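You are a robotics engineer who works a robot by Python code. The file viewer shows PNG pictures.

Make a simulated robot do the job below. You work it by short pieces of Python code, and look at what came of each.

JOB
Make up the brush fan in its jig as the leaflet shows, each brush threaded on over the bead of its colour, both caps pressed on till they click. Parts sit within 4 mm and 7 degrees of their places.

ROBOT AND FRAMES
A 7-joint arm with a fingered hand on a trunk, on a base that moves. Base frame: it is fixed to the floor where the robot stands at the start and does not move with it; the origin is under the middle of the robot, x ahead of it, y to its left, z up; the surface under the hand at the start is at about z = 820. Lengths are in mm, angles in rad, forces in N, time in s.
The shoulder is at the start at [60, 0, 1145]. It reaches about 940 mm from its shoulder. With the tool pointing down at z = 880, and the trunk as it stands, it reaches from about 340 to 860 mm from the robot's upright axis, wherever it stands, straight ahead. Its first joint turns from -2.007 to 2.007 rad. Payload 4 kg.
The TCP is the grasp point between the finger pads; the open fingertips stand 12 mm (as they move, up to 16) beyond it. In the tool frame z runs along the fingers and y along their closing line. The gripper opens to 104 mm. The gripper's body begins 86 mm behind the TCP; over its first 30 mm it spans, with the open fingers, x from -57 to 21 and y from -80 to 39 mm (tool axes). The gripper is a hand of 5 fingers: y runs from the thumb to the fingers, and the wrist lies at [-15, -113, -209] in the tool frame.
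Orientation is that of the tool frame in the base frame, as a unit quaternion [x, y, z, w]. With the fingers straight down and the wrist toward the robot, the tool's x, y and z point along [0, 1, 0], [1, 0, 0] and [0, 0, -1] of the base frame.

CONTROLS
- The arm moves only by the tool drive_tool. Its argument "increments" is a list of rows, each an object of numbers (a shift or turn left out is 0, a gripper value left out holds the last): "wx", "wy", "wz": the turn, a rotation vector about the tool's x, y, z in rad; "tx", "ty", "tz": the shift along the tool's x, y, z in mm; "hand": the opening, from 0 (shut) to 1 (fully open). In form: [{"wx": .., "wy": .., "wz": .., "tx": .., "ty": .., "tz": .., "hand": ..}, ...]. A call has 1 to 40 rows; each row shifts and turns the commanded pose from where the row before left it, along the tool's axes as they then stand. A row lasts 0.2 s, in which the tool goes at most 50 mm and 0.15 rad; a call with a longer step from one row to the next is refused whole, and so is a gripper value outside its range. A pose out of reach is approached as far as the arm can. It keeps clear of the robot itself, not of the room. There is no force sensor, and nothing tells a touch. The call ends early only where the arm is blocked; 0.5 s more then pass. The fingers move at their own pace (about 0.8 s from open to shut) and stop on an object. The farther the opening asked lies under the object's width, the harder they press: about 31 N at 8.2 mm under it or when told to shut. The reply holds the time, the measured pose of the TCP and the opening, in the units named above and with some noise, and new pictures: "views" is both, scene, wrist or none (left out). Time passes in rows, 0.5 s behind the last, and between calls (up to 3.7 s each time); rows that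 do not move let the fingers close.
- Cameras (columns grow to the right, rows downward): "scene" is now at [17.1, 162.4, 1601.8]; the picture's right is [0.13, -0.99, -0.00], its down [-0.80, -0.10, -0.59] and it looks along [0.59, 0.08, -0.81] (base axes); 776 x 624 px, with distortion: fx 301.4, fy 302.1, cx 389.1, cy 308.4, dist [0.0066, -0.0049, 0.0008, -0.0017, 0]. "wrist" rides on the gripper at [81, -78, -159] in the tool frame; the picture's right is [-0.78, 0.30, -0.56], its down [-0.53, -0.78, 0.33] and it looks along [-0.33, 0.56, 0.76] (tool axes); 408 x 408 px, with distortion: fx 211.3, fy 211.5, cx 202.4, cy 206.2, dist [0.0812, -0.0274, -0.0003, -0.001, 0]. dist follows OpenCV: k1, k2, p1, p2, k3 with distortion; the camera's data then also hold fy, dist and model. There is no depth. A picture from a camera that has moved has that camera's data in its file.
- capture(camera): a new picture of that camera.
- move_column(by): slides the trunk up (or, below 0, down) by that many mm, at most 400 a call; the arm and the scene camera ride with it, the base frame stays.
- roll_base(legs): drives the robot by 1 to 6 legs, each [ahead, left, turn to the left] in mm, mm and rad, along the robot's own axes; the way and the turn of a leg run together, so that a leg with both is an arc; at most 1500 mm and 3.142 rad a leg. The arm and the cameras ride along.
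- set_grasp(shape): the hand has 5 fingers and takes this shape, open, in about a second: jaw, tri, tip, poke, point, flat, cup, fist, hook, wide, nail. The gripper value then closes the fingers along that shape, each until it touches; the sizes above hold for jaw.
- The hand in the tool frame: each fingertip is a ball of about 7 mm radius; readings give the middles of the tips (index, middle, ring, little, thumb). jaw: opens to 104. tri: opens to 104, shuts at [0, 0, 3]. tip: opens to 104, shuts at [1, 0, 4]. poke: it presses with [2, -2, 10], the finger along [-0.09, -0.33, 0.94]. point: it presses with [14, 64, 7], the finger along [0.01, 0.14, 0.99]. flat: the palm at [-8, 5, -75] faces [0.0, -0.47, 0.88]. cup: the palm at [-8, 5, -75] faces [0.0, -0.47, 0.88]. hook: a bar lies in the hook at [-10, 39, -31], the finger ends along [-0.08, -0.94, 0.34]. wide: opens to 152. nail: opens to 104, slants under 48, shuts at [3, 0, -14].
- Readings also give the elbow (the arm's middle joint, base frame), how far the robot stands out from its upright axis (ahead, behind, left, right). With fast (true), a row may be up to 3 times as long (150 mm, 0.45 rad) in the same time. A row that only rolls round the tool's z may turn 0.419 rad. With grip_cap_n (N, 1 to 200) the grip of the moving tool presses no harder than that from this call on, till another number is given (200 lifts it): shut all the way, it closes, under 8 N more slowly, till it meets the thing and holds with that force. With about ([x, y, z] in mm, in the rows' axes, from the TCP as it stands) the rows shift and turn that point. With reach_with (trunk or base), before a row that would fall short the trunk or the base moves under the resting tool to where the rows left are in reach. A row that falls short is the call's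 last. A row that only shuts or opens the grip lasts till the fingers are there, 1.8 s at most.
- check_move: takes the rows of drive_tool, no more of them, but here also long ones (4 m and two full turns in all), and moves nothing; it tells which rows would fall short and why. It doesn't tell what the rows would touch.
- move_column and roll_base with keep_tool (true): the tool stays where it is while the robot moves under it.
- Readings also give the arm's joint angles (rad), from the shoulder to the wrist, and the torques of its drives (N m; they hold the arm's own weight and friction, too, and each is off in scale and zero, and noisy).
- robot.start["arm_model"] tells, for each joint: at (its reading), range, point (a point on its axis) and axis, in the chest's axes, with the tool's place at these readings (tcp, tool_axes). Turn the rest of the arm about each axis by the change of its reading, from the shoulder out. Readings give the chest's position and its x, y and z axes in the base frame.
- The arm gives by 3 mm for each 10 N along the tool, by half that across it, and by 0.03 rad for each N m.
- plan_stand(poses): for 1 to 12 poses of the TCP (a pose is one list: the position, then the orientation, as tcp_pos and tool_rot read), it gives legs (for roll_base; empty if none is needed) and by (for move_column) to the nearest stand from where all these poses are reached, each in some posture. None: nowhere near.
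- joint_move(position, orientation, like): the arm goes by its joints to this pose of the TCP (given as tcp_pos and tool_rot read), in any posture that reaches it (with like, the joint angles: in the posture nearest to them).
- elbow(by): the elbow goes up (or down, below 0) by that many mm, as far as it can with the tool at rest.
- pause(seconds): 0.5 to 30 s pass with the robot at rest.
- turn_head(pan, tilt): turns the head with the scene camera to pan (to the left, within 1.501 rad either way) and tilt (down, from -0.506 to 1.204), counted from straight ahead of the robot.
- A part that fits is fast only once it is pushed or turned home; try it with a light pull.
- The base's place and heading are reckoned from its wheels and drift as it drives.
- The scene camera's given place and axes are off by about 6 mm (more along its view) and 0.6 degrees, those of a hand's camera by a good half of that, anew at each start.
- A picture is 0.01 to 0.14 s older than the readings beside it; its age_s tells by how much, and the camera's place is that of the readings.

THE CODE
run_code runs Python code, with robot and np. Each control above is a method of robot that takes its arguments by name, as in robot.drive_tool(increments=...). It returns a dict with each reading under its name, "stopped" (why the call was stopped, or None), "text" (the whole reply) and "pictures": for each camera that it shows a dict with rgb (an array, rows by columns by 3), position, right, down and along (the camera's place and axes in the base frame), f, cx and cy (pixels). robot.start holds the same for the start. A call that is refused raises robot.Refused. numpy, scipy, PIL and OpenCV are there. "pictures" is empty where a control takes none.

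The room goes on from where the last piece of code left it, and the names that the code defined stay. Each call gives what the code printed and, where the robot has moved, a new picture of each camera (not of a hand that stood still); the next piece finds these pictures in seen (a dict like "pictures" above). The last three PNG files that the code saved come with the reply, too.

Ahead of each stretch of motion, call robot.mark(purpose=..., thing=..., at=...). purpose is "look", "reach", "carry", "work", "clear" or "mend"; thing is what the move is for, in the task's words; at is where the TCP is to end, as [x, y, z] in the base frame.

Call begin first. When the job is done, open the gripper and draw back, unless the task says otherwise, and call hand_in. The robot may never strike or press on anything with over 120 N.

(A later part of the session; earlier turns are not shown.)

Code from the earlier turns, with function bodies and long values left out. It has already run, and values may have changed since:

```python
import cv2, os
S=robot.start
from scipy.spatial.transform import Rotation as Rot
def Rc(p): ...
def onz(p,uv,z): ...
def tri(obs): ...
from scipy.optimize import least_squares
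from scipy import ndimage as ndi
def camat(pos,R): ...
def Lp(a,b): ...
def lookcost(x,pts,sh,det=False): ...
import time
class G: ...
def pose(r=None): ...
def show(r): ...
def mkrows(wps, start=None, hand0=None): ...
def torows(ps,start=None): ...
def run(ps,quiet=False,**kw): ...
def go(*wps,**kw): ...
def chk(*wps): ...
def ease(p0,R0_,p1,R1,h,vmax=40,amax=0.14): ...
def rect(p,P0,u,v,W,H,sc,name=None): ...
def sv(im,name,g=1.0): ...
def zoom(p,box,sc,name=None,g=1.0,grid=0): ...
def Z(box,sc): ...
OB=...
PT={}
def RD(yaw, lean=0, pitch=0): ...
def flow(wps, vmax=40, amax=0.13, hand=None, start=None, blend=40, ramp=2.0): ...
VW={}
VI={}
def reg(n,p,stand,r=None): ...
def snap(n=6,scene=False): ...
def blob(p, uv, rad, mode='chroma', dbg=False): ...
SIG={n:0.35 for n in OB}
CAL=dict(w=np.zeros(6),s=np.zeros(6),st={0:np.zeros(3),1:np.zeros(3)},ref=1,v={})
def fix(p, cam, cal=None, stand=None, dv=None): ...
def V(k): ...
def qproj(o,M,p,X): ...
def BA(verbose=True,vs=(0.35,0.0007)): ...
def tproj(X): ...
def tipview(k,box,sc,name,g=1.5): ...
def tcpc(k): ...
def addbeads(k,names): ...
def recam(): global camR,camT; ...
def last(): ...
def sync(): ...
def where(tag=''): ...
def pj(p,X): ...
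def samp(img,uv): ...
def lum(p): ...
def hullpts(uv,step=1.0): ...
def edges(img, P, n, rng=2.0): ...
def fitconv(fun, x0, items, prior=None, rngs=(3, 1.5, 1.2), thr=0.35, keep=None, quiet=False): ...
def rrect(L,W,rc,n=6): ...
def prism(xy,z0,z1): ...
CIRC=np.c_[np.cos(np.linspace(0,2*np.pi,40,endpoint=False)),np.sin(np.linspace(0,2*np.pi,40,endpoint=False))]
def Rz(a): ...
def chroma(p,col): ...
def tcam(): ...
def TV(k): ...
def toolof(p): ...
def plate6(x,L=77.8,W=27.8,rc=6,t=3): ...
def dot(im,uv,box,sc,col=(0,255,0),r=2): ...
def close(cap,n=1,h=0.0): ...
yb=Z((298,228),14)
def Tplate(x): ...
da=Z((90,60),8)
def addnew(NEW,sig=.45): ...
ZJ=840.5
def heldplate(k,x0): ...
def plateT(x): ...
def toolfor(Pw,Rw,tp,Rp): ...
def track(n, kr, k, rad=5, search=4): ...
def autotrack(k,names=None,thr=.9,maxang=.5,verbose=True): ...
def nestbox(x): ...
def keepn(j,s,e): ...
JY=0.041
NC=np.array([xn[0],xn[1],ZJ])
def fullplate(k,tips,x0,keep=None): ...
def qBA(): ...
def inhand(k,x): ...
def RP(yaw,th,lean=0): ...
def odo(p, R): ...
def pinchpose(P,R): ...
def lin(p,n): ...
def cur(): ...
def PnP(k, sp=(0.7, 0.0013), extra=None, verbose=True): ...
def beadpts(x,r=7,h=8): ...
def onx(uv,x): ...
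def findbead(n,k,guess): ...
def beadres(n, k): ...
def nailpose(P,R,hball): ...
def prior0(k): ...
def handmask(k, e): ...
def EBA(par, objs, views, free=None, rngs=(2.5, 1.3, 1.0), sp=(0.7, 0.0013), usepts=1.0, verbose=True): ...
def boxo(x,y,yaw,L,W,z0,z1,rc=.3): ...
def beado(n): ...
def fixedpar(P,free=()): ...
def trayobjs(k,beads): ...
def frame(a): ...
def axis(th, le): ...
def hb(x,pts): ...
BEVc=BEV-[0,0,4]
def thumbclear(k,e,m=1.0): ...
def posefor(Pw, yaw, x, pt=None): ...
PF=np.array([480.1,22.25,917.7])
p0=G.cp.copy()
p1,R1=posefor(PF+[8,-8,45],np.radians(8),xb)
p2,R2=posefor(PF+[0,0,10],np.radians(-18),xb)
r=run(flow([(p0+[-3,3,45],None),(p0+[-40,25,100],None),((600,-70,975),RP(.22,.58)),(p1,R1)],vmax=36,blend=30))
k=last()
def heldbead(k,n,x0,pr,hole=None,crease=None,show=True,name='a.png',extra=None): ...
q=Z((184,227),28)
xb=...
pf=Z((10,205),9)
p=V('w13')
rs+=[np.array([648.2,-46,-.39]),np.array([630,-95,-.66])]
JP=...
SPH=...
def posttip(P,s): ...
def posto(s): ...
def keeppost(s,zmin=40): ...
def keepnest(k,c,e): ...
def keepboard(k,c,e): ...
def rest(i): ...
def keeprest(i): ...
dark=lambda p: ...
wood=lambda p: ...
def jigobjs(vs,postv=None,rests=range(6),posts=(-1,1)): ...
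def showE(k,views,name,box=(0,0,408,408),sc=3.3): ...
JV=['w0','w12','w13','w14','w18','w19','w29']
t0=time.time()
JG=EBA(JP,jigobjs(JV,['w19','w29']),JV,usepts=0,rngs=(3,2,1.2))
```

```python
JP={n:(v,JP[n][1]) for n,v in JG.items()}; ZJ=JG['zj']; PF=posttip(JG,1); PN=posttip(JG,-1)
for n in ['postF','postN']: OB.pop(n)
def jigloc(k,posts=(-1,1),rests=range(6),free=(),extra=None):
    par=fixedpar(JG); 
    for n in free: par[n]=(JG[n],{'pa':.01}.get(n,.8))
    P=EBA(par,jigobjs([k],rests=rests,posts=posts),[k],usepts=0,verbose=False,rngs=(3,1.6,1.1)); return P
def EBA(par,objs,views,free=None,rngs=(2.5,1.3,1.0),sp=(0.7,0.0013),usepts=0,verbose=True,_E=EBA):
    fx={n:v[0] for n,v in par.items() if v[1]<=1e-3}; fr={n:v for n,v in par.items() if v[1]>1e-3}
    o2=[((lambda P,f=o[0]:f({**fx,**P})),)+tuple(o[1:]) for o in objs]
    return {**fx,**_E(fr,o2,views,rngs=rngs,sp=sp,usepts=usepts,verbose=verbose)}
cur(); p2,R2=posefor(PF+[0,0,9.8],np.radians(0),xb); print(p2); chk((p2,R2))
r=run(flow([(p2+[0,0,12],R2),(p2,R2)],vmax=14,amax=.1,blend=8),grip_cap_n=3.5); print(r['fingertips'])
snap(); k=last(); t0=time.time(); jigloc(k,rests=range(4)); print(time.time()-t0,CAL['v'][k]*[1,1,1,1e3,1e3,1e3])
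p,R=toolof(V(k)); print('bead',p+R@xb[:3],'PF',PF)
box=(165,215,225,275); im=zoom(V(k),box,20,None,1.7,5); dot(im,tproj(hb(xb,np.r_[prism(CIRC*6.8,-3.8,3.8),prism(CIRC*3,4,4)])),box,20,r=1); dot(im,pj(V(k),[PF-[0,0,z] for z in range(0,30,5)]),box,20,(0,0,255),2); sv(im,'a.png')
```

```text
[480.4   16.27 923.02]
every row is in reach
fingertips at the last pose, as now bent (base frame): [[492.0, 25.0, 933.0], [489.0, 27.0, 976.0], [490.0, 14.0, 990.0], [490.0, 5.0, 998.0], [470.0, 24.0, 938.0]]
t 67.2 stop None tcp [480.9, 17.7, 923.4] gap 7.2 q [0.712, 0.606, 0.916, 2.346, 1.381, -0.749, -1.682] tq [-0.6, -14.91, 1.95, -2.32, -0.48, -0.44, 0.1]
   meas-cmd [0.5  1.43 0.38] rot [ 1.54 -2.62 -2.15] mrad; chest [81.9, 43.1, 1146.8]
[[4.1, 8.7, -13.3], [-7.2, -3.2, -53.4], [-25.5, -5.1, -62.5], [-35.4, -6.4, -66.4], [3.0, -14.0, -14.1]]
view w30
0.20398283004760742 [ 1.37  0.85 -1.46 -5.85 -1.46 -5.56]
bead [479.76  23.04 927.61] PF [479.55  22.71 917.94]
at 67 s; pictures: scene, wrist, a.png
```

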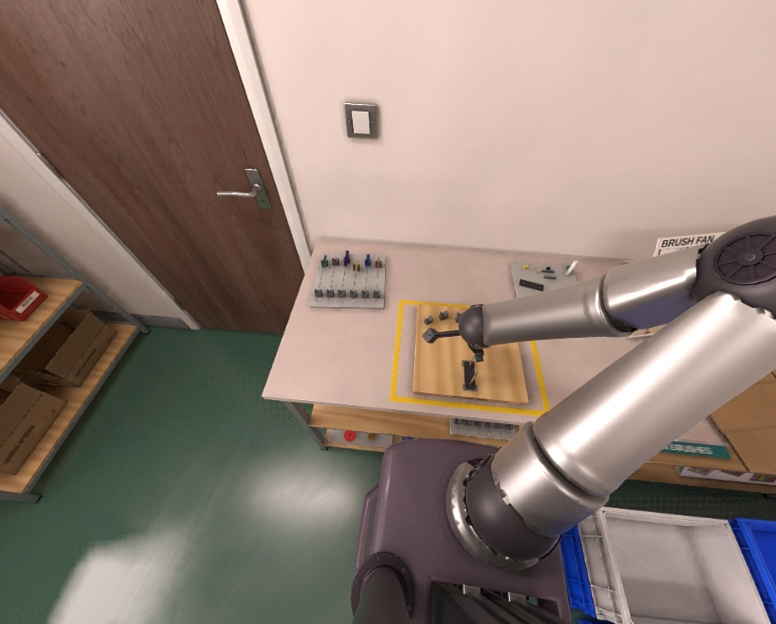

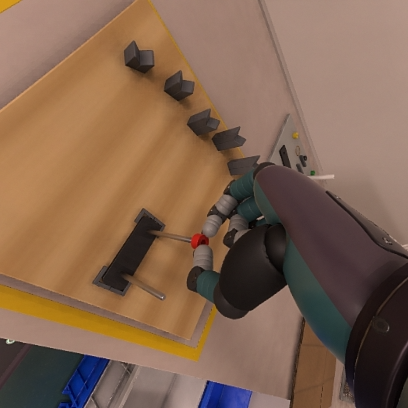

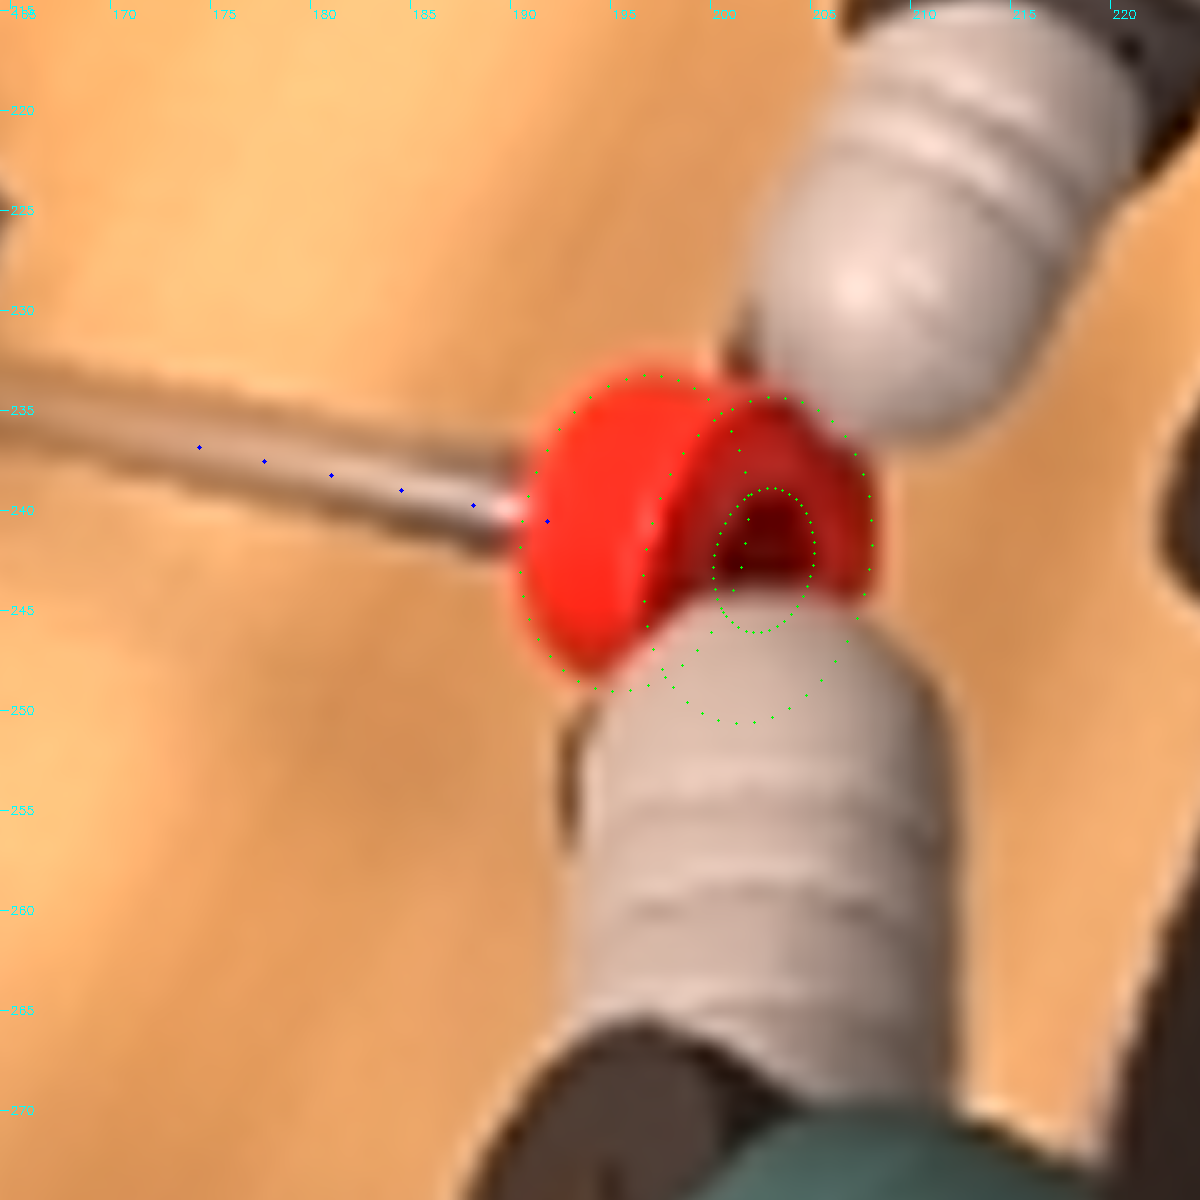

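```python
G.held=None
def handmask(k,e):
    ft=VI[k]['r']['fingertips'] if VI[k]['r'] is not None else S['fingertips']
    a=tproj(ft[0])[0]; b=tproj(ft[4])[0]
    def seg(p,q,r):
        p=np.array(p,float);q=np.array(q,float); t=np.clip((e-p)@(q-p)/((q-p)@(q-p)+1e-9),0,1); return np.linalg.norm(e-p-t[:,None]*(q-p),axis=1)>r
    ok=seg(a,(232,190),11)&seg(b,(197,285),13)&seg((197,285),(240,290),17)&~((e[:,0]>218)&(e[:,1]>160))
    for m in VI[k].get('mask',[]): ok&=seg(*m)
    return ok
VI['w30']['mask']=[((199,241),(199,241),12)]; VI['w29']['mask']=[((199,241),(199,241),12)]
CAL['v']['w30']=np.zeros(6); jigloc('w30',rests=range(5)); print(CAL['v']['w30']*[1,1,1,1e3,1e3,1e3],prior0('w30')*[1,1,1,1e3,1e3,1e3]); p,R=toolof(V('w30')); print('bead',p+R@xb[:3]-PF)
showE('w30',['w30'],'a.png',(0,0,300,408))
JV=['w0','w13','w18','w19','w29','w30']
JG2=EBA(JP,jigobjs(JV,['w19','w29','w30']),JV,rngs=(1.5,1.1)); p,R=toolof(V('w30')); print('bead',p+R@xb[:3]-posttip(JG2,1))
```

```text
[ 1.43  0.94 -1.43 -6.07 -1.21 -5.81] [ 0.16 -0.02 -0.15 -0.46  0.   -0.34]
bead [0.2  0.38 9.71]
{'zj': 839.292, 'bias': -0.008, 'nx': 454.989, 'ny': 22.198, 'na': 0.065, 'nL': 86.882, 'nW': 33.625, 'nH': 2.441, 'rW': 22.171, 'rT': 14.044, 'px': 454.437, 'py': 21.894, 'pa': 0.032, 'pH': 78.597, 'pr': 2.499, 'ps': 25.077, 'jx': 539.333, 'jy': 25.315, 'ja': 0.046, 'jL': 288.145, 'jW': 296.607, 'r0x': 613.463, 'r0y': 142.611, 'r0a': 0.729, 'r0h': 19.45, 'r1x': 634.815, 'r1y': 98.22, 'r1a': 0.415, 'r1h': 27.42, 'r2x': 631.938, 'r2y': 49.372, 'r2a': 0.204, 'r2h': 35.317, 'r3x': 652.13, 'r3y': 4.518, 'r3a': -0.111, 'r3h': 43.671, 'r4x': 647.799, 'r4y': -45.233, 'r4a': -0.382, 'r4h': 52.026, 'r5x': 629.452, 'r5y': -94.643, 'r5a': -0.682, 'r5h': 60.27}
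w0 dv [-0.29  0.29  0.55  0.53 -0.29 -0.27] [ 336.47 -335.34 1138.31]
w13 dv [-0.23  0.76 -0.35  1.42  0.45  0.49] [458.07  18.92 967.48]
w18 dv [-0.77 -0.91  0.41  0.18  0.24  0.69] [457.7   39.88 914.18]
w19 dv [-0.1   0.38  0.4   0.12  0.56 -0.22] [476.83  36.61 965.94]
w29 dv [-0.04  0.44  0.05 -0.54 -0.   -0.61] [490.18   8.35 956.87]
w30 dv [ 0.82 -0.39 -0.37 -1.88  0.24 -1.02] [480.38  16.1  923.4 ]
bead [ 0.04 -0.16 10.24]
at 67 s; pictures: a.png
```

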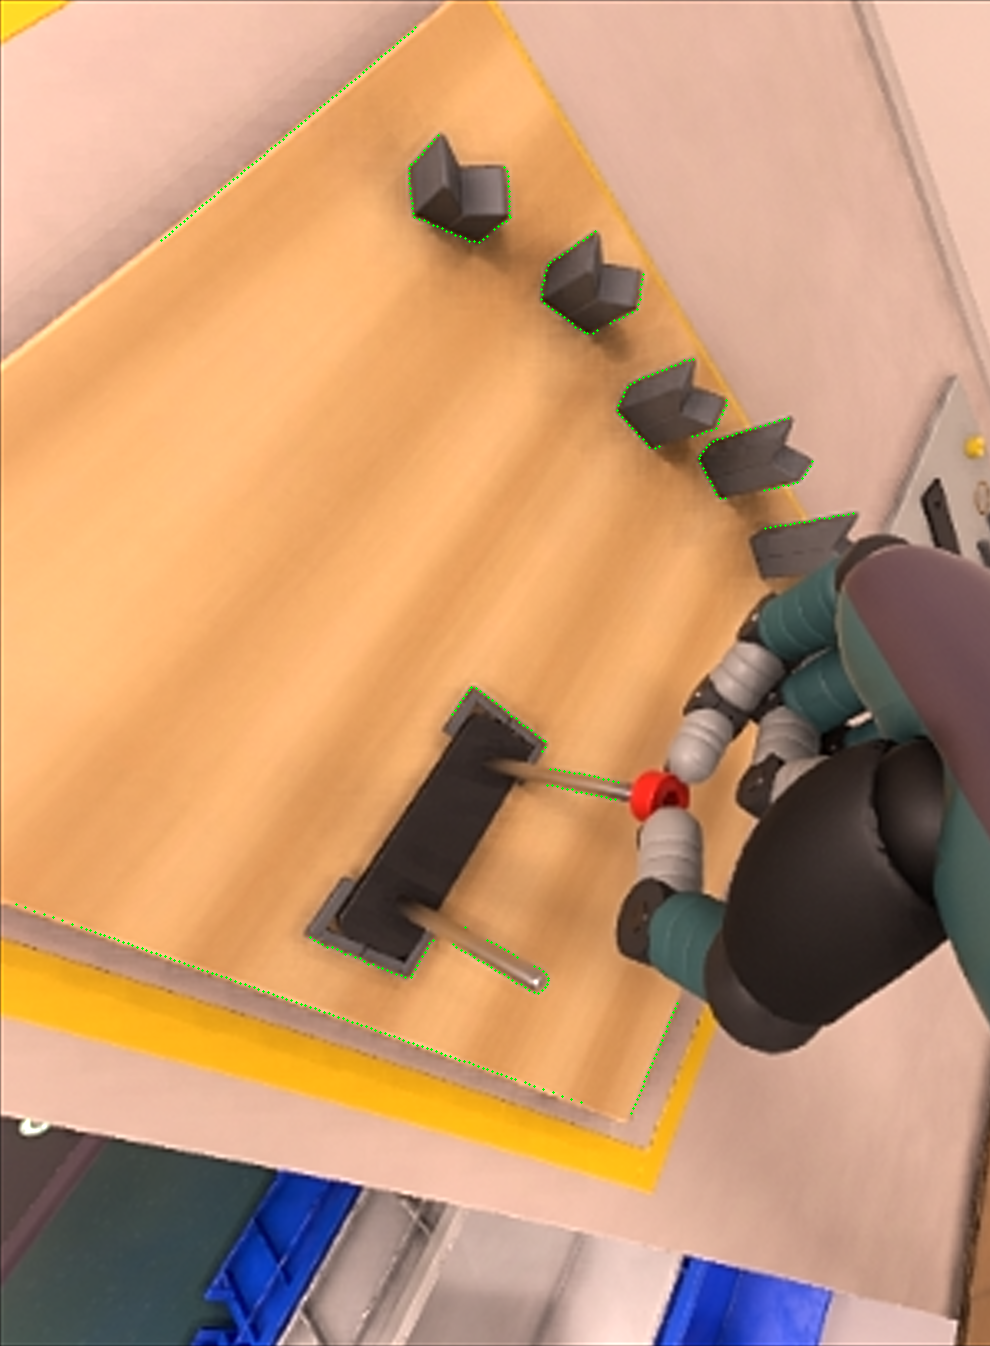

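```python
JG=JG2; PF=posttip(JG,1); cur(); p0=G.cp.copy(); b=p0+G.cR@xb[:3]; d=np.r_[(PF-b)[:2],0]
r=go((p0+d+[0,0,-12],None,None,3),(p0+d+[0,0,-19],None,None,3.5)); print(r['fingertips'])
snap(); k=last(); VI[k]['mask']=[((199,241),(215,243),12)]
box=(150,205,240,305); im=zoom(V(k),box,12,None,1.7,5); dot(im,tproj(hb(xb,np.r_[prism(CIRC*6.8,-3.8,3.8),prism(CIRC*3,4,4)])),box,12,r=1); sv(im,'a.png')
```

```text
t 69.0 stop None tcp [481.3, 18.3, 904.8] gap 7.2 q [0.682, 0.688, 0.881, 2.344, 1.279, -0.792, -1.604] tq [-0.54, -16.25, 2.15, -2.0, -0.5, -0.47, 0.1]
   meas-cmd [0.96 2.03 0.4 ] rot [-0.4  -0.23  0.41] mrad; chest [82.0, 43.0, 1147.2]
[[4.1, 8.7, -13.3], [-7.2, -3.2, -53.4], [-25.5, -5.1, -62.5], [-35.4, -6.4, -66.4], [3.0, -14.0, -14.1]]
view w31
at 69 s; pictures: scene, wrist, a.png
```

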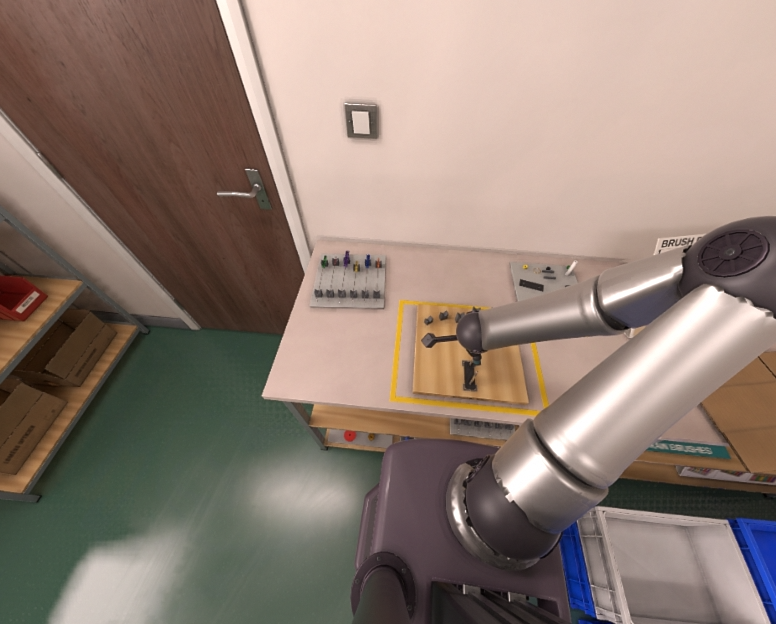

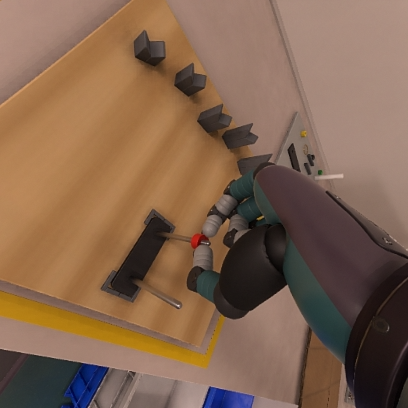

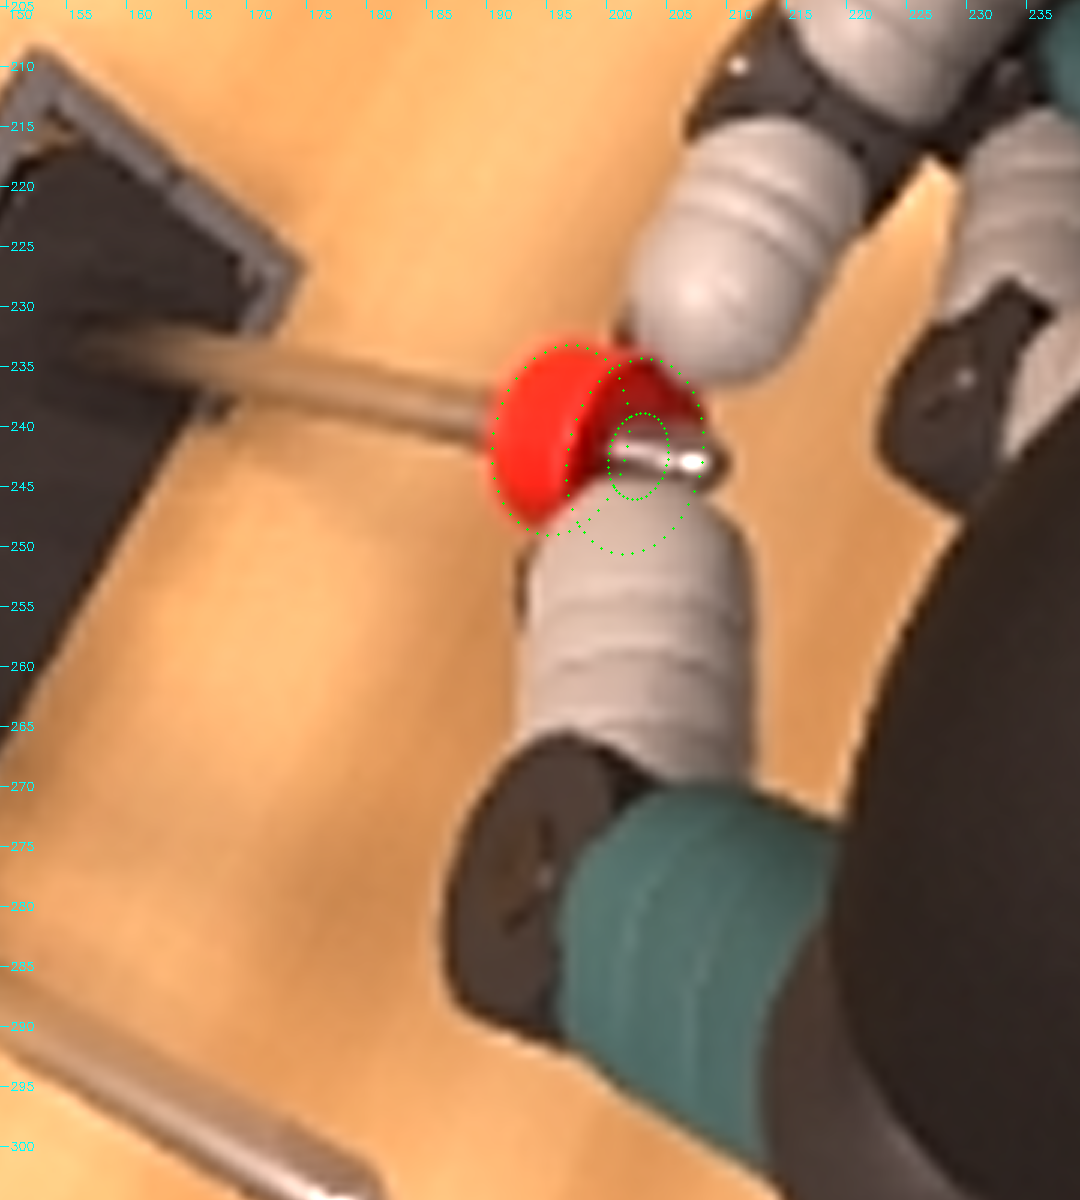

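```python
CAL['v'][k]=CAL['v']['w30'].copy(); cur(); p0=G.cp.copy()
robot.mark(purpose='clear',thing='red bead',at=[490,45,965])
r=run([(p0,G.cR,0.22)]*2+flow([(p0+[0,0,28],None),((492,45,968),RP(.2,.15))],vmax=24,blend=12,hand=0.22))
snap(scene=True); k=last()
robot.mark(purpose='reach',thing='red brush',at=[720,468,853])
r=robot.set_grasp(shape='tri'); G.last=r; G.hand=1.0; print(r['fingertips'])
a=zoom(VW[k],(90,200,230,340),6,None,1.5,10); b=zoom(VW[k],(0,0,170,140),6,None,1.7,10); sv(np.hstack([a,b]),'a.png')
```

```text
t 71.9 stop None tcp [492.4, 47.1, 970.2] gap 22.6 q [1.058, 0.449, 1.15, 2.445, 1.059, -0.403, -1.492] tq [0.35, -10.35, 2.14, -3.12, -0.37, -0.16, 0.1]
   meas-cmd [0.4 2.1 2.2] rot [-2.46  2.23  2.95] mrad; chest [81.3, 42.7, 1145.7]
view w32
[[8.4, 57.8, 3.6], [-9.2, 55.0, 4.7], [-24.9, -7.0, -55.0], [-35.9, -8.1, -62.6], [1.2, -57.4, 2.5]]
at 73 s; pictures: scene, wrist, a.png
```

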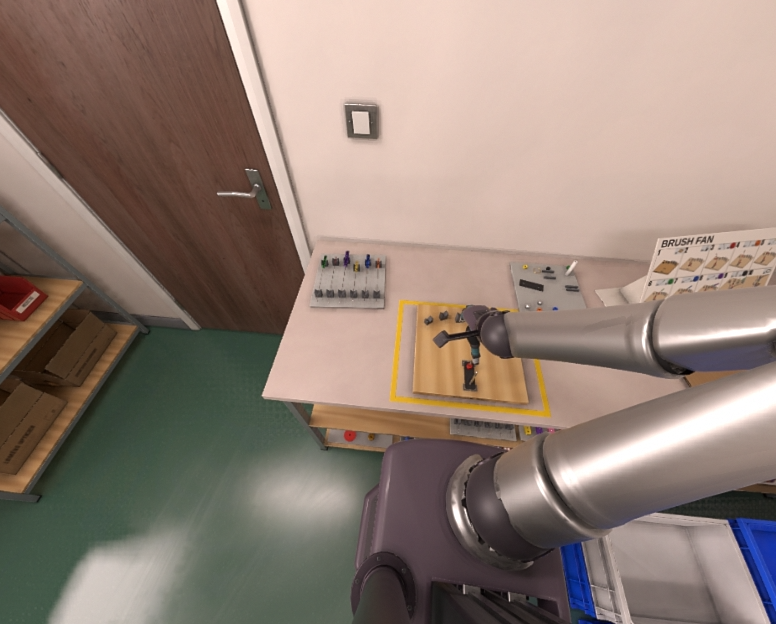

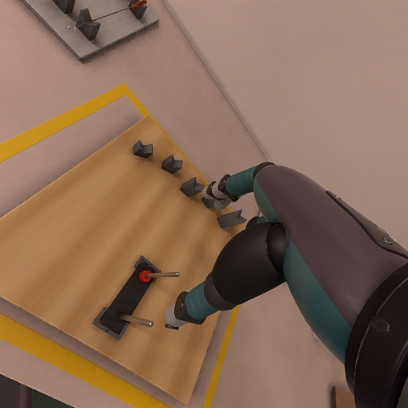

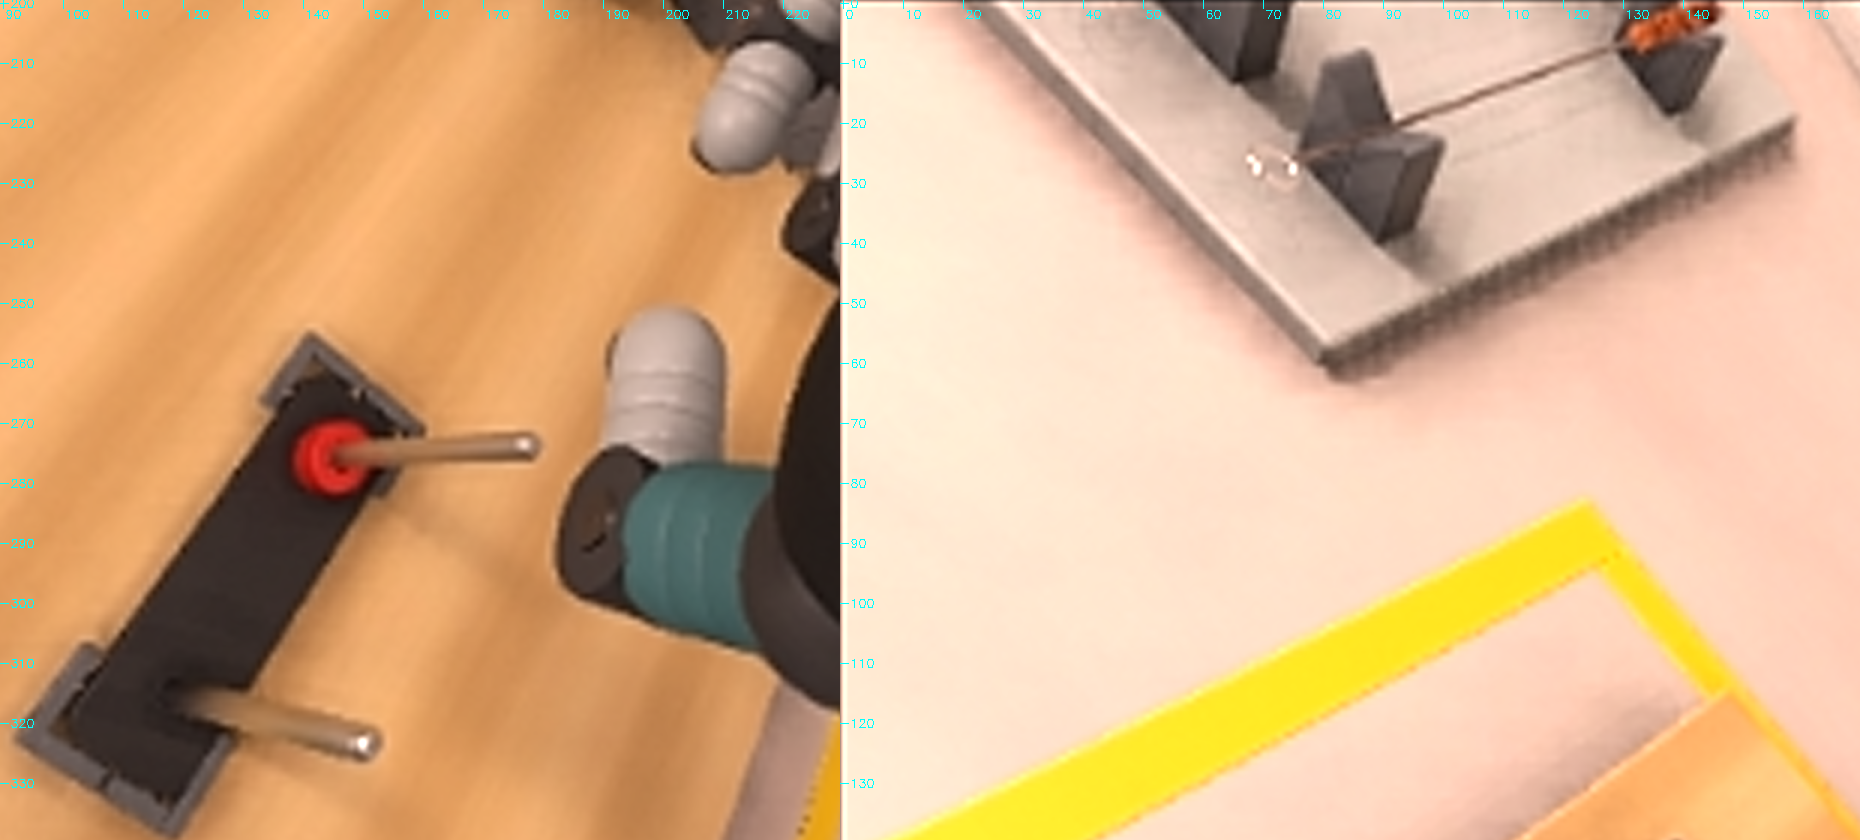

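```python
JP.update(nx=(455.5,2),ny=(21.8,2),na=(.04,.02),nL=(86.3,1),nW=(36.1,1))
JV=['w0','w13','w19','w29','w30','w32']
JG=EBA(JP,jigobjs(JV,['w19','w29','w30','w32']),JV,rngs=(3,1.6,1.1)); PF=posttip(JG,1); print(PF)
h19=Z((0,0),10); h32=lambda u,v:Z((0,0),6)(u-840,v)
print('orange eye',tri([(V('w19'),h19(655,662)),(V('w32'),h32(1273,170)),(V('s0'),yb(963,757))]))
print('tray NR',tri([(V('w19'),h19(785,895)),(V('w32'),h32(1325,348)),(V('s0'),yb(1072,825))]))
cur(); BY=0.115
Rg=RD(np.pi/2+BY,np.radians(6))
chk(((640,330,985),RD(1.1)),((712,467,915),Rg),((719,468,852),Rg))
```

```text
{'zj': 839.518, 'bias': 0.023, 'nx': 454.822, 'ny': 22.432, 'na': 0.055, 'nL': 86.616, 'nW': 35.923, 'nH': 3.018, 'rW': 22.069, 'rT': 14.017, 'px': 454.378, 'py': 21.845, 'pa': 0.031, 'pH': 78.679, 'pr': 2.473, 'ps': 25.028, 'jx': 540.249, 'jy': 25.482, 'ja': 0.048, 'jL': 289.326, 'jW': 296.346, 'r0x': 613.414, 'r0y': 142.485, 'r0a': 0.728, 'r0h': 19.499, 'r1x': 634.882, 'r1y': 98.067, 'r1a': 0.42, 'r1h': 27.309, 'r2x': 631.956, 'r2y': 49.253, 'r2a': 0.219, 'r2h': 35.343, 'r3x': 652.149, 'r3y': 4.388, 'r3a': -0.107, 'r3h': 43.575, 'r4x': 647.848, 'r4y': -45.328, 'r4a': -0.382, 'r4h': 51.895, 'r5x': 629.445, 'r5y': -94.657, 'r5a': -0.674, 'r5h': 60.171}
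w0 dv [-0.28  0.3   0.62  0.27 -0.56 -0.18] [ 336.53 -335.37 1138.42]
w13 dv [-0.25  0.95 -0.24  1.24  0.15 -0.31] [458.03  19.02 967.63]
w19 dv [-0.1   0.25  0.59  0.13  0.47 -0.14] [476.85  36.5  966.14]
w29 dv [-0.09  0.07  0.13 -0.09 -0.44 -0.09] [490.24   8.06 956.94]
w30 dv [ 0.62 -0.8  -0.17 -1.11 -0.23 -0.28] [480.34  15.84 923.52]
w32 dv [ 0.01 -0.24 -0.51 -1.    1.63  0.4 ] [491.16  46.83 969.54]
[479.39  22.63 918.2 ]
orange eye (array([665.69, 313.69, 842.57]), [array([0.01, 0.49]), array([-0.66, -0.29]), array([ 0.12, -0.3 ])])
tray NR (array([659.04, 287.21, 826.48]), [array([0.34, 0.1 ]), array([ 0.17, -0.59]), array([-0.05,  0.27])])
every row is in reach
fingertips at the last pose, as now bent (base frame): [[706.0, 522.0, 854.0], [723.0, 527.0, 855.0], [747.0, 458.0, 906.0], [759.0, 457.0, 913.0], [728.0, 409.0, 844.0]]
at 75 s; pictures: scene, wrist
```

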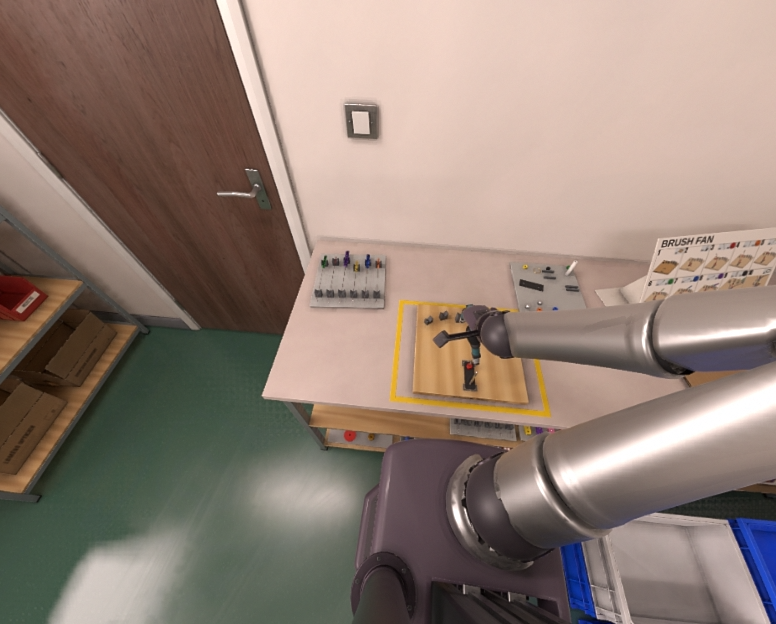

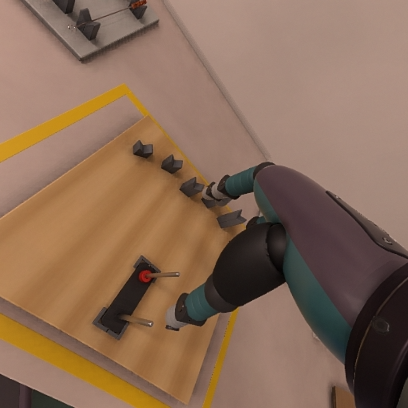

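```python
Rg=RD(np.pi/2+BY,np.radians(4))
r=run(flow([((560,170,980),RD(.75)),((695,390,935),RD(1.6,.05))],vmax=40,amax=.14,blend=40,hand=0.16)); print(r['fingertips'])
snap(scene=True); ka=last()
cur(); r=run(flow([((722,471,885),Rg)],vmax=28)); print(r['fingertips'])
snap(scene=True); kb=last()
zoom(VW[ka],(20,70,330,330),4.5,'a.png',1.5,20); zoom(VW[kb],(40,130,330,380),5,'b.png',1.5,20);
```

```text
t 80.5 stop None tcp [697.1, 390.5, 934.0] gap 18.1 q [-0.182, 1.11, 0.393, 1.005, 0.407, 0.871, -1.51] tq [-0.59, -32.89, 2.67, -5.75, 0.81, -0.12, 0.05]
   meas-cmd [ 2.1  0.5 -1. ] rot [ 2.06 -4.67 -1.32] mrad; chest [83.7, 44.4, 1145.3]
[[7.8, 14.8, 4.2], [-8.9, 14.8, 2.9], [-23.7, -6.9, -55.5], [-37.6, -8.6, -61.2], [-0.6, -15.8, 3.4]]
view w33
t 82.8 stop None tcp [722.2, 473.8, 885.4] gap 18.2 q [-0.382, 1.45, 0.377, 0.438, 0.354, 1.075, -1.438] tq [0.71, -38.56, 1.71, -6.31, 0.82, -0.02, -0.03]
   meas-cmd [0.2 2.8 0.4] rot [-1.92  3.84  1.24] mrad; chest [83.9, 44.9, 1145.3]
[[7.8, 14.8, 4.2], [-8.9, 14.8, 2.9], [-23.7, -6.9, -55.5], [-37.6, -8.6, -61.2], [-0.6, -15.8, 3.4]]
view w34
at 83 s; pictures: scene, wrist, a.png, b.png
```

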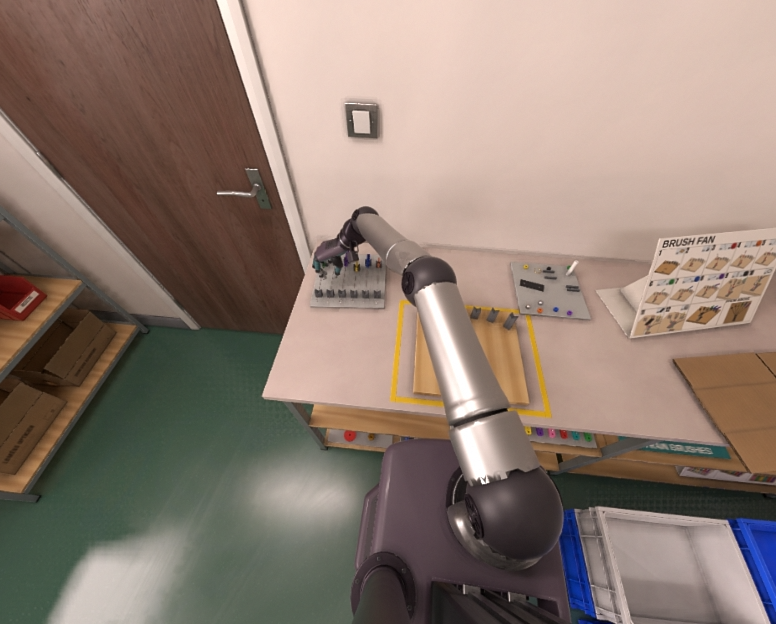

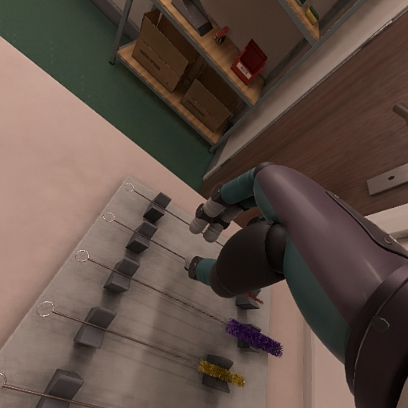

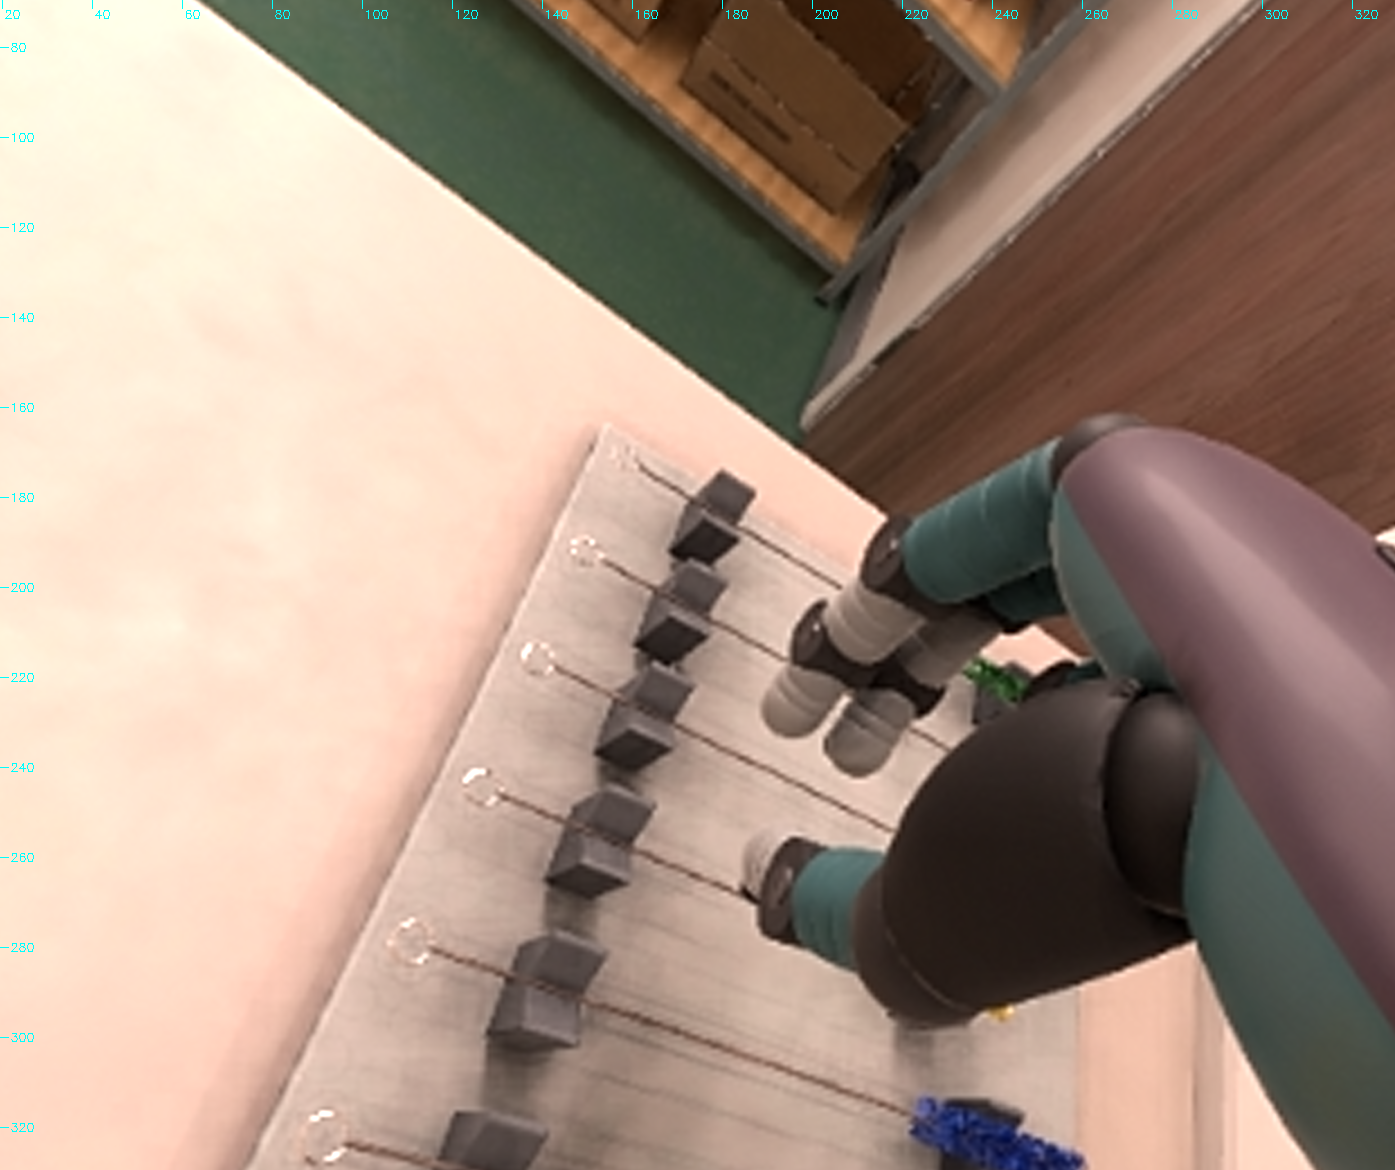

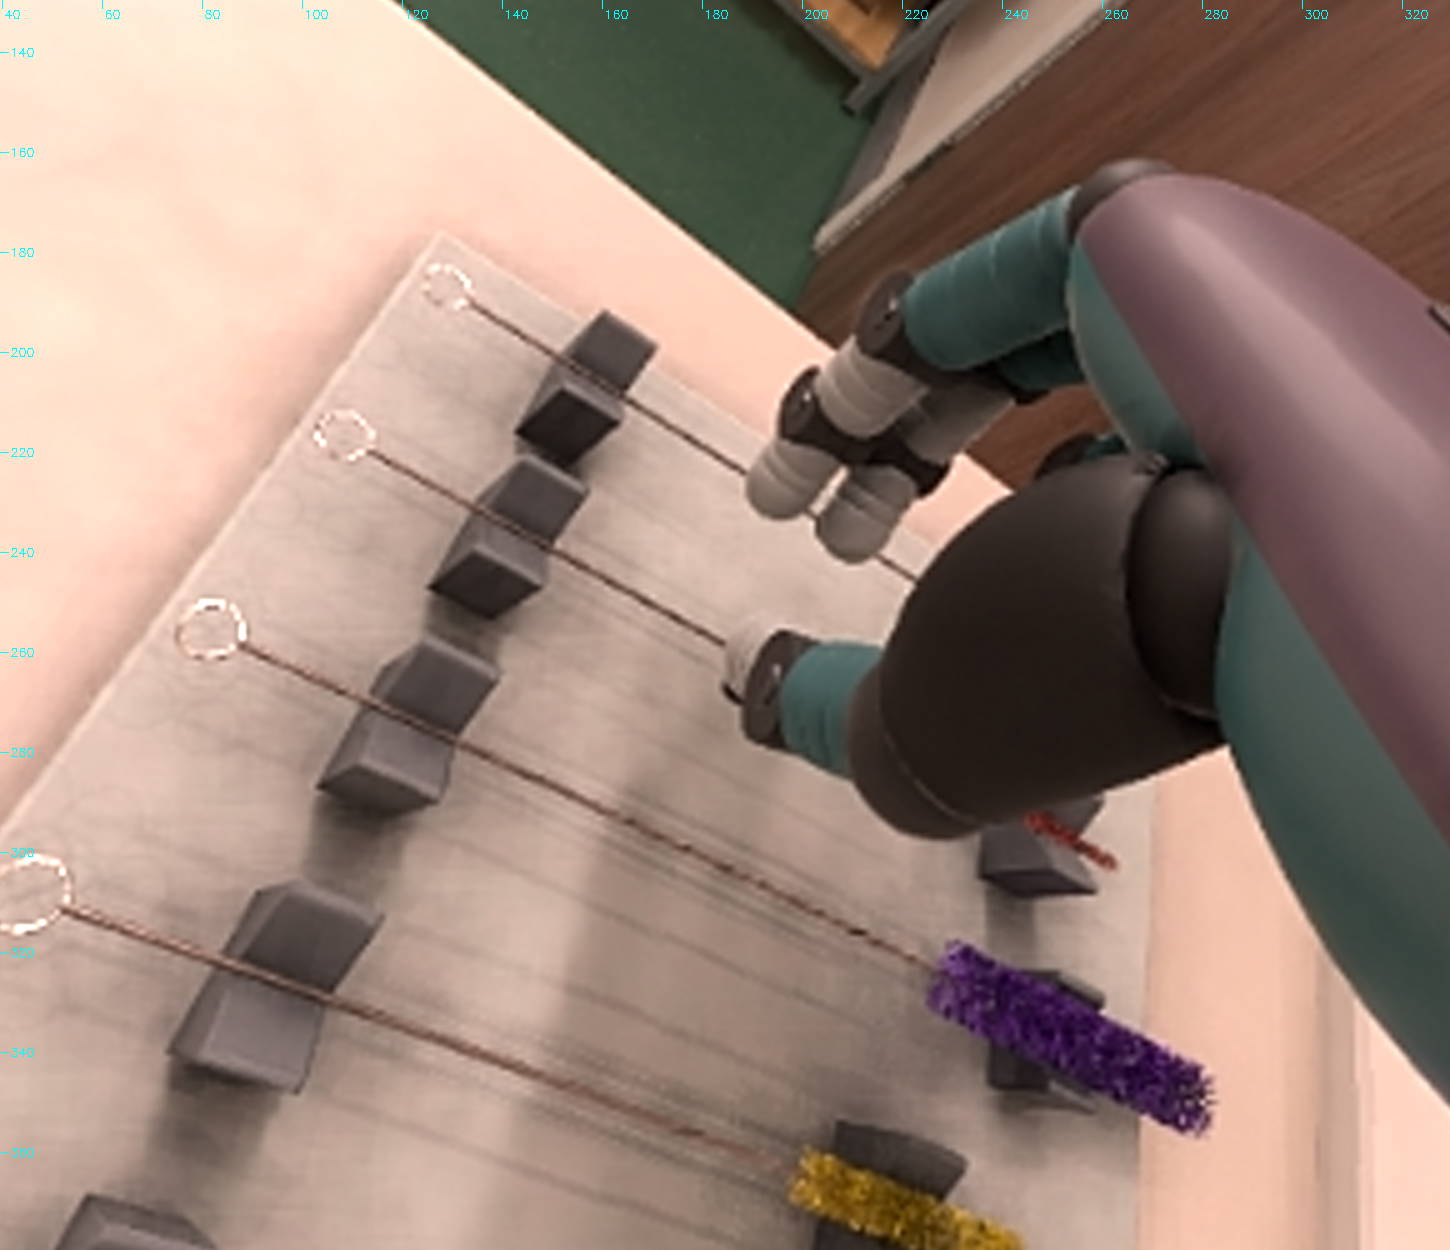

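```python
def ridge(img,P,n,rng):
    d=np.arange(-rng-1,rng+1.01,.125); pr=samp(img,P[:,None]+d[None,:,None]*n[:,None])
    g=-ndi.gaussian_filter1d(pr,5,axis=1,order=2,mode='nearest')*64; i=np.argmax(g[:,8:-8],1)+8
    ok=(i>8)&(i<len(d)-9)&(P.min(1)>2)&(P[:,0]<img.shape[1]-3)&(P[:,1]<img.shape[0]-3)
    return P+d[i][:,None]*n,g[np.arange(len(i)),i]*ok
def normals(uv):
    t=np.gradient(uv,axis=0); t/=np.linalg.norm(t,axis=1,keepdims=True)+1e-12; return np.c_[-t[:,1],t[:,0]]
def speck(p):
    L=lum(p).astype(np.float32); return ndi.gaussian_filter(np.abs(L-ndi.median_filter(L,7)),.6)
def EBA(par,objs,views,rngs=(2.5,1.3,1.0),sp=(0.7,0.0013),usepts=0,verbose=True,tool=False):
    # objs: (fun(P)->3D points, image fun, views, keep fun[, 'ridge', sigma]); tool: fit in the tool frame, camera fixed
    fx={n:v[0] for n,v in par.items() if v[1]<=1e-3}; names=[n for n in par if n not in fx]
    x0=np.array([par[n][0] for n in names],float); sg=np.array([par[n][1] for n in names],float); nP=len(names)
    nv=0 if tool else len(views)
    m0=np.concatenate([prior0(k) if k[0]=='w' else np.zeros(6) for k in views])[:6*nv]; sv_=np.tile(np.repeat(sp,3),nv)
    x=np.r_[x0,np.concatenate([CAL['v'].get(k,np.zeros(6)) for k in views])[:6*nv]]
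    base={k:(TV(k) if tool else fix(VW[k],k[0],stand=VI[k]['stand'])) for k in views}; M0={k:Rc(base[k]) for k in views}
    cache={}
    def image(f,k):
        if (id(f),k) not in cache: cache[id(f),k]=f(VW[k])
        return cache[id(f),k]
    def cam(x,j):
        k=views[j]
        if tool: return base[k]
        dv=x[nP+6*j:nP+6*j+6]; q=dict(base[k]); q['position']=base[k]['position']+dv[:3]; q['right'],q['down'],q['along']=(cv2.Rodrigues(dv[3:])[0]@M0[k]).T; return q
    for rg in rngs:
        P={**fx,**dict(zip(names,x))}; E=[]
        for i,o in enumerate(objs):
          for k in o[2]:
            if k not in views: continue
            j=views.index(k); c=cam(x,j); X=o[0](P); d=X-c['position']
            if ((d@c['along'])/np.linalg.norm(d,axis=1)).min()<(.45 if len(o)<5 else .3): 
                if len(o)<5 and (d@c['along']).min()<15: continue
            if len(o)>4:
                Q=pj(c,X); n=normals(Q); e,g=ridge(image(o[1],k),Q,n,rg); g[(d@c['along'])/np.linalg.norm(d,axis=1)<.55]=0; ok=g>max(.3*np.percentile(g,85),1e-6)
            else:
                Q,n=hullpts(pj(c,X),1.5); e,g=edges(image(o[1],k),Q,n,rg); ok=(g>max(.4*np.percentile(g,80),1e-6))
            if k[0]=='w': ok&=handmask(k,e)
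            if o[3] is not None: ok&=o[3](k,c,e)
            if ok.sum()>3: E.append((i,j,e[ok],n[ok],max(1,np.sqrt(ok.sum()/25)),np.where(ok)[0]))
        def f(x):
            P={**fx,**dict(zip(names,x))}; cs=[cam(x,j) for j in range(len(views))]; F={i:objs[i][0](P) for i in {q[0] for q in E}}; r=[]
            for i,j,e,n,w,idx in E:
                if len(objs[i])>4: r.append(((e-pj(cs[j],F[i][idx]))*n).sum(1)/(objs[i][5]*w))
                else: r.append(((e*n).sum(1)-(n@pj(cs[j],F[i]).T).max(1)-P.get('bias',0))/(.3*w))
            return np.concatenate(r+[(x[:nP]-x0)/sg*1.5,(x[nP:]-m0)/sv_*1.5])
        r=least_squares(f,x,loss='soft_l1',f_scale=1.5,x_scale=np.r_[sg,sv_],max_nfev=12); x=r.x
    if not tool:
        for j,k in enumerate(views): CAL['v'][k]=x[nP+6*j:nP+6*j+6].copy()
    P={**fx,**dict(zip(names,x))}; G.EE=[q[:5] for q in E]
    G.sd=dict(zip(names,np.sqrt(np.diag(np.linalg.inv(r.jac.T@r.jac)))))
    if verbose:
        print({n:round(float(P[n]),3) for n in names})
        if not tool:
            for k in views: print(k,'dv',CAL['v'][k]*[1,1,1,1e3,1e3,1e3],toolof(V(k))[0] if k[0]=='w' else '')
    return P
def bframe(P,n):
    return np.array([P[n+'x'],P[n+'y'],P[n+'z']]),Rz(P[n+'a'])@Rot.from_rotvec([0,-P[n+'p'],0]).as_matrix()@Rot.from_rotvec([P[n+'r'],0,0]).as_matrix()
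def wire(n,s0,s1,step=2.): 
    def f(P): o,R=bframe(P,n); return o+np.arange(s0,s1,step)[:,None]*R[:,0]
    return f
def eye(n):
    def f(P): o,R=bframe(P,n); return o+np.c_[CIRC[2:-1]*P['Re'],np.zeros(37)]@R.T
    return f
ia=Z((20,70),4.5); ib=Z((40,130),5); EY={}
for n,a,b in [('green',(623,458),(447,287)),('red',(584,550),(344,434)),('purple',(537,658),(211,629)),('yellow',(481,787),(27,893))]:
    EY[n],e=tri([(V(ka),ia(*a)),(V(kb),ib(*b))]); print(n,EY[n],e)
zz=np.mean([v[2] for v in EY.values()]); EY['blue']=onz(V(ka),ia(409,940),zz); EY['orange']=onz(V(ka),ia(322,1137),zz); print(EY)
ORD=['green','red','purple','yellow','blue','orange']
BP_=dict(Re=(5.5,1),bias=(0,.2),zt=(829,2),qx=(0,3),qy=(0,3),qa=(BY,.02),qp=(37.8,.5),qH=(23,3),qW=(22,.5),qT=(14,.5))
for n in ORD: BP_.update({n+'x':(EY[n][0],3),n+'y':(EY[n][1],3),n+'z':(EY[n][2],3),n+'a':(BY,.03),n+'p':(.01,.03),n+'r':(0,.1)})
Q0=EY['yellow']+Rz(BY)@[36,0,0]
def nrest(i): return lambda P:boxo(*(Q0[:2]+[P['qx'],P['qy']]+(Rz(P['qa'])@[0,(3-i)*P['qp'],0])[:2]),P['qa'],P['qT'],P['qW'],P['zt'],P['zt']+P['qH'])
def keepq(i):
    def f(k,c,e):
        X=nrest(i)({n:v[0] for n,v in BP_.items()}); o=np.r_[X[:,:2].mean(0),X[:,2].max()]
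        hull=cv2.convexHull(pj(c,np.array([[x,y,0] for x in(-8,8) for y in(-9.5,9.5)])@Rz(BY).T+o).astype(np.float32))
        return np.array([cv2.pointPolygonTest(hull,(float(a),float(b)),True)<-.7 for a,b in e])
    return f
def bobjs(vs,ns,rests=True):
    o=[]
    for n in ns: o+=[(wire(n,8,22),dark,vs,None,'ridge',.2),(wire(n,52,135),dark,vs,None,'ridge',.2),(eye(n),speck,vs,None,'ridge',.4)]
    if rests: o+=[(nrest(i),dark,vs,keepq(i)) for i in range(6)]
    return o
BV=[ka,kb]
im=zoom(VW[kb],(0,150,300,408),4,None,1.5); P0={n:v[0] for n,v in BP_.items()}
for o in bobjs(BV,ORD): dot(im,pj(V(kb),o[0](P0)),(0,150),4,r=1)
sv(im,'a.png')
```

```text
green [641.99 505.94 840.59] [array([-0.02, -0.13]), array([0.02, 0.18])]
red [646.13 465.86 843.37] [array([-0.1 , -0.26]), array([0.12, 0.39])]
purple [650.64 427.44 843.33] [array([-0.11, -0.2 ]), array([0.15, 0.32])]
yellow [655.12 388.94 843.58] [array([-0.24, -0.32]), array([0.35, 0.57])]
{'green': array([641.99, 505.94, 840.59]), 'red': array([646.13, 465.86, 843.37]), 'purple': array([650.64, 427.44, 843.33]), 'yellow': array([655.12, 388.94, 843.58]), 'blue': array([659.33, 350.99, 842.72]), 'orange': array([664.23, 312.29, 842.72])}
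at 83 s; pictures: a.png
```

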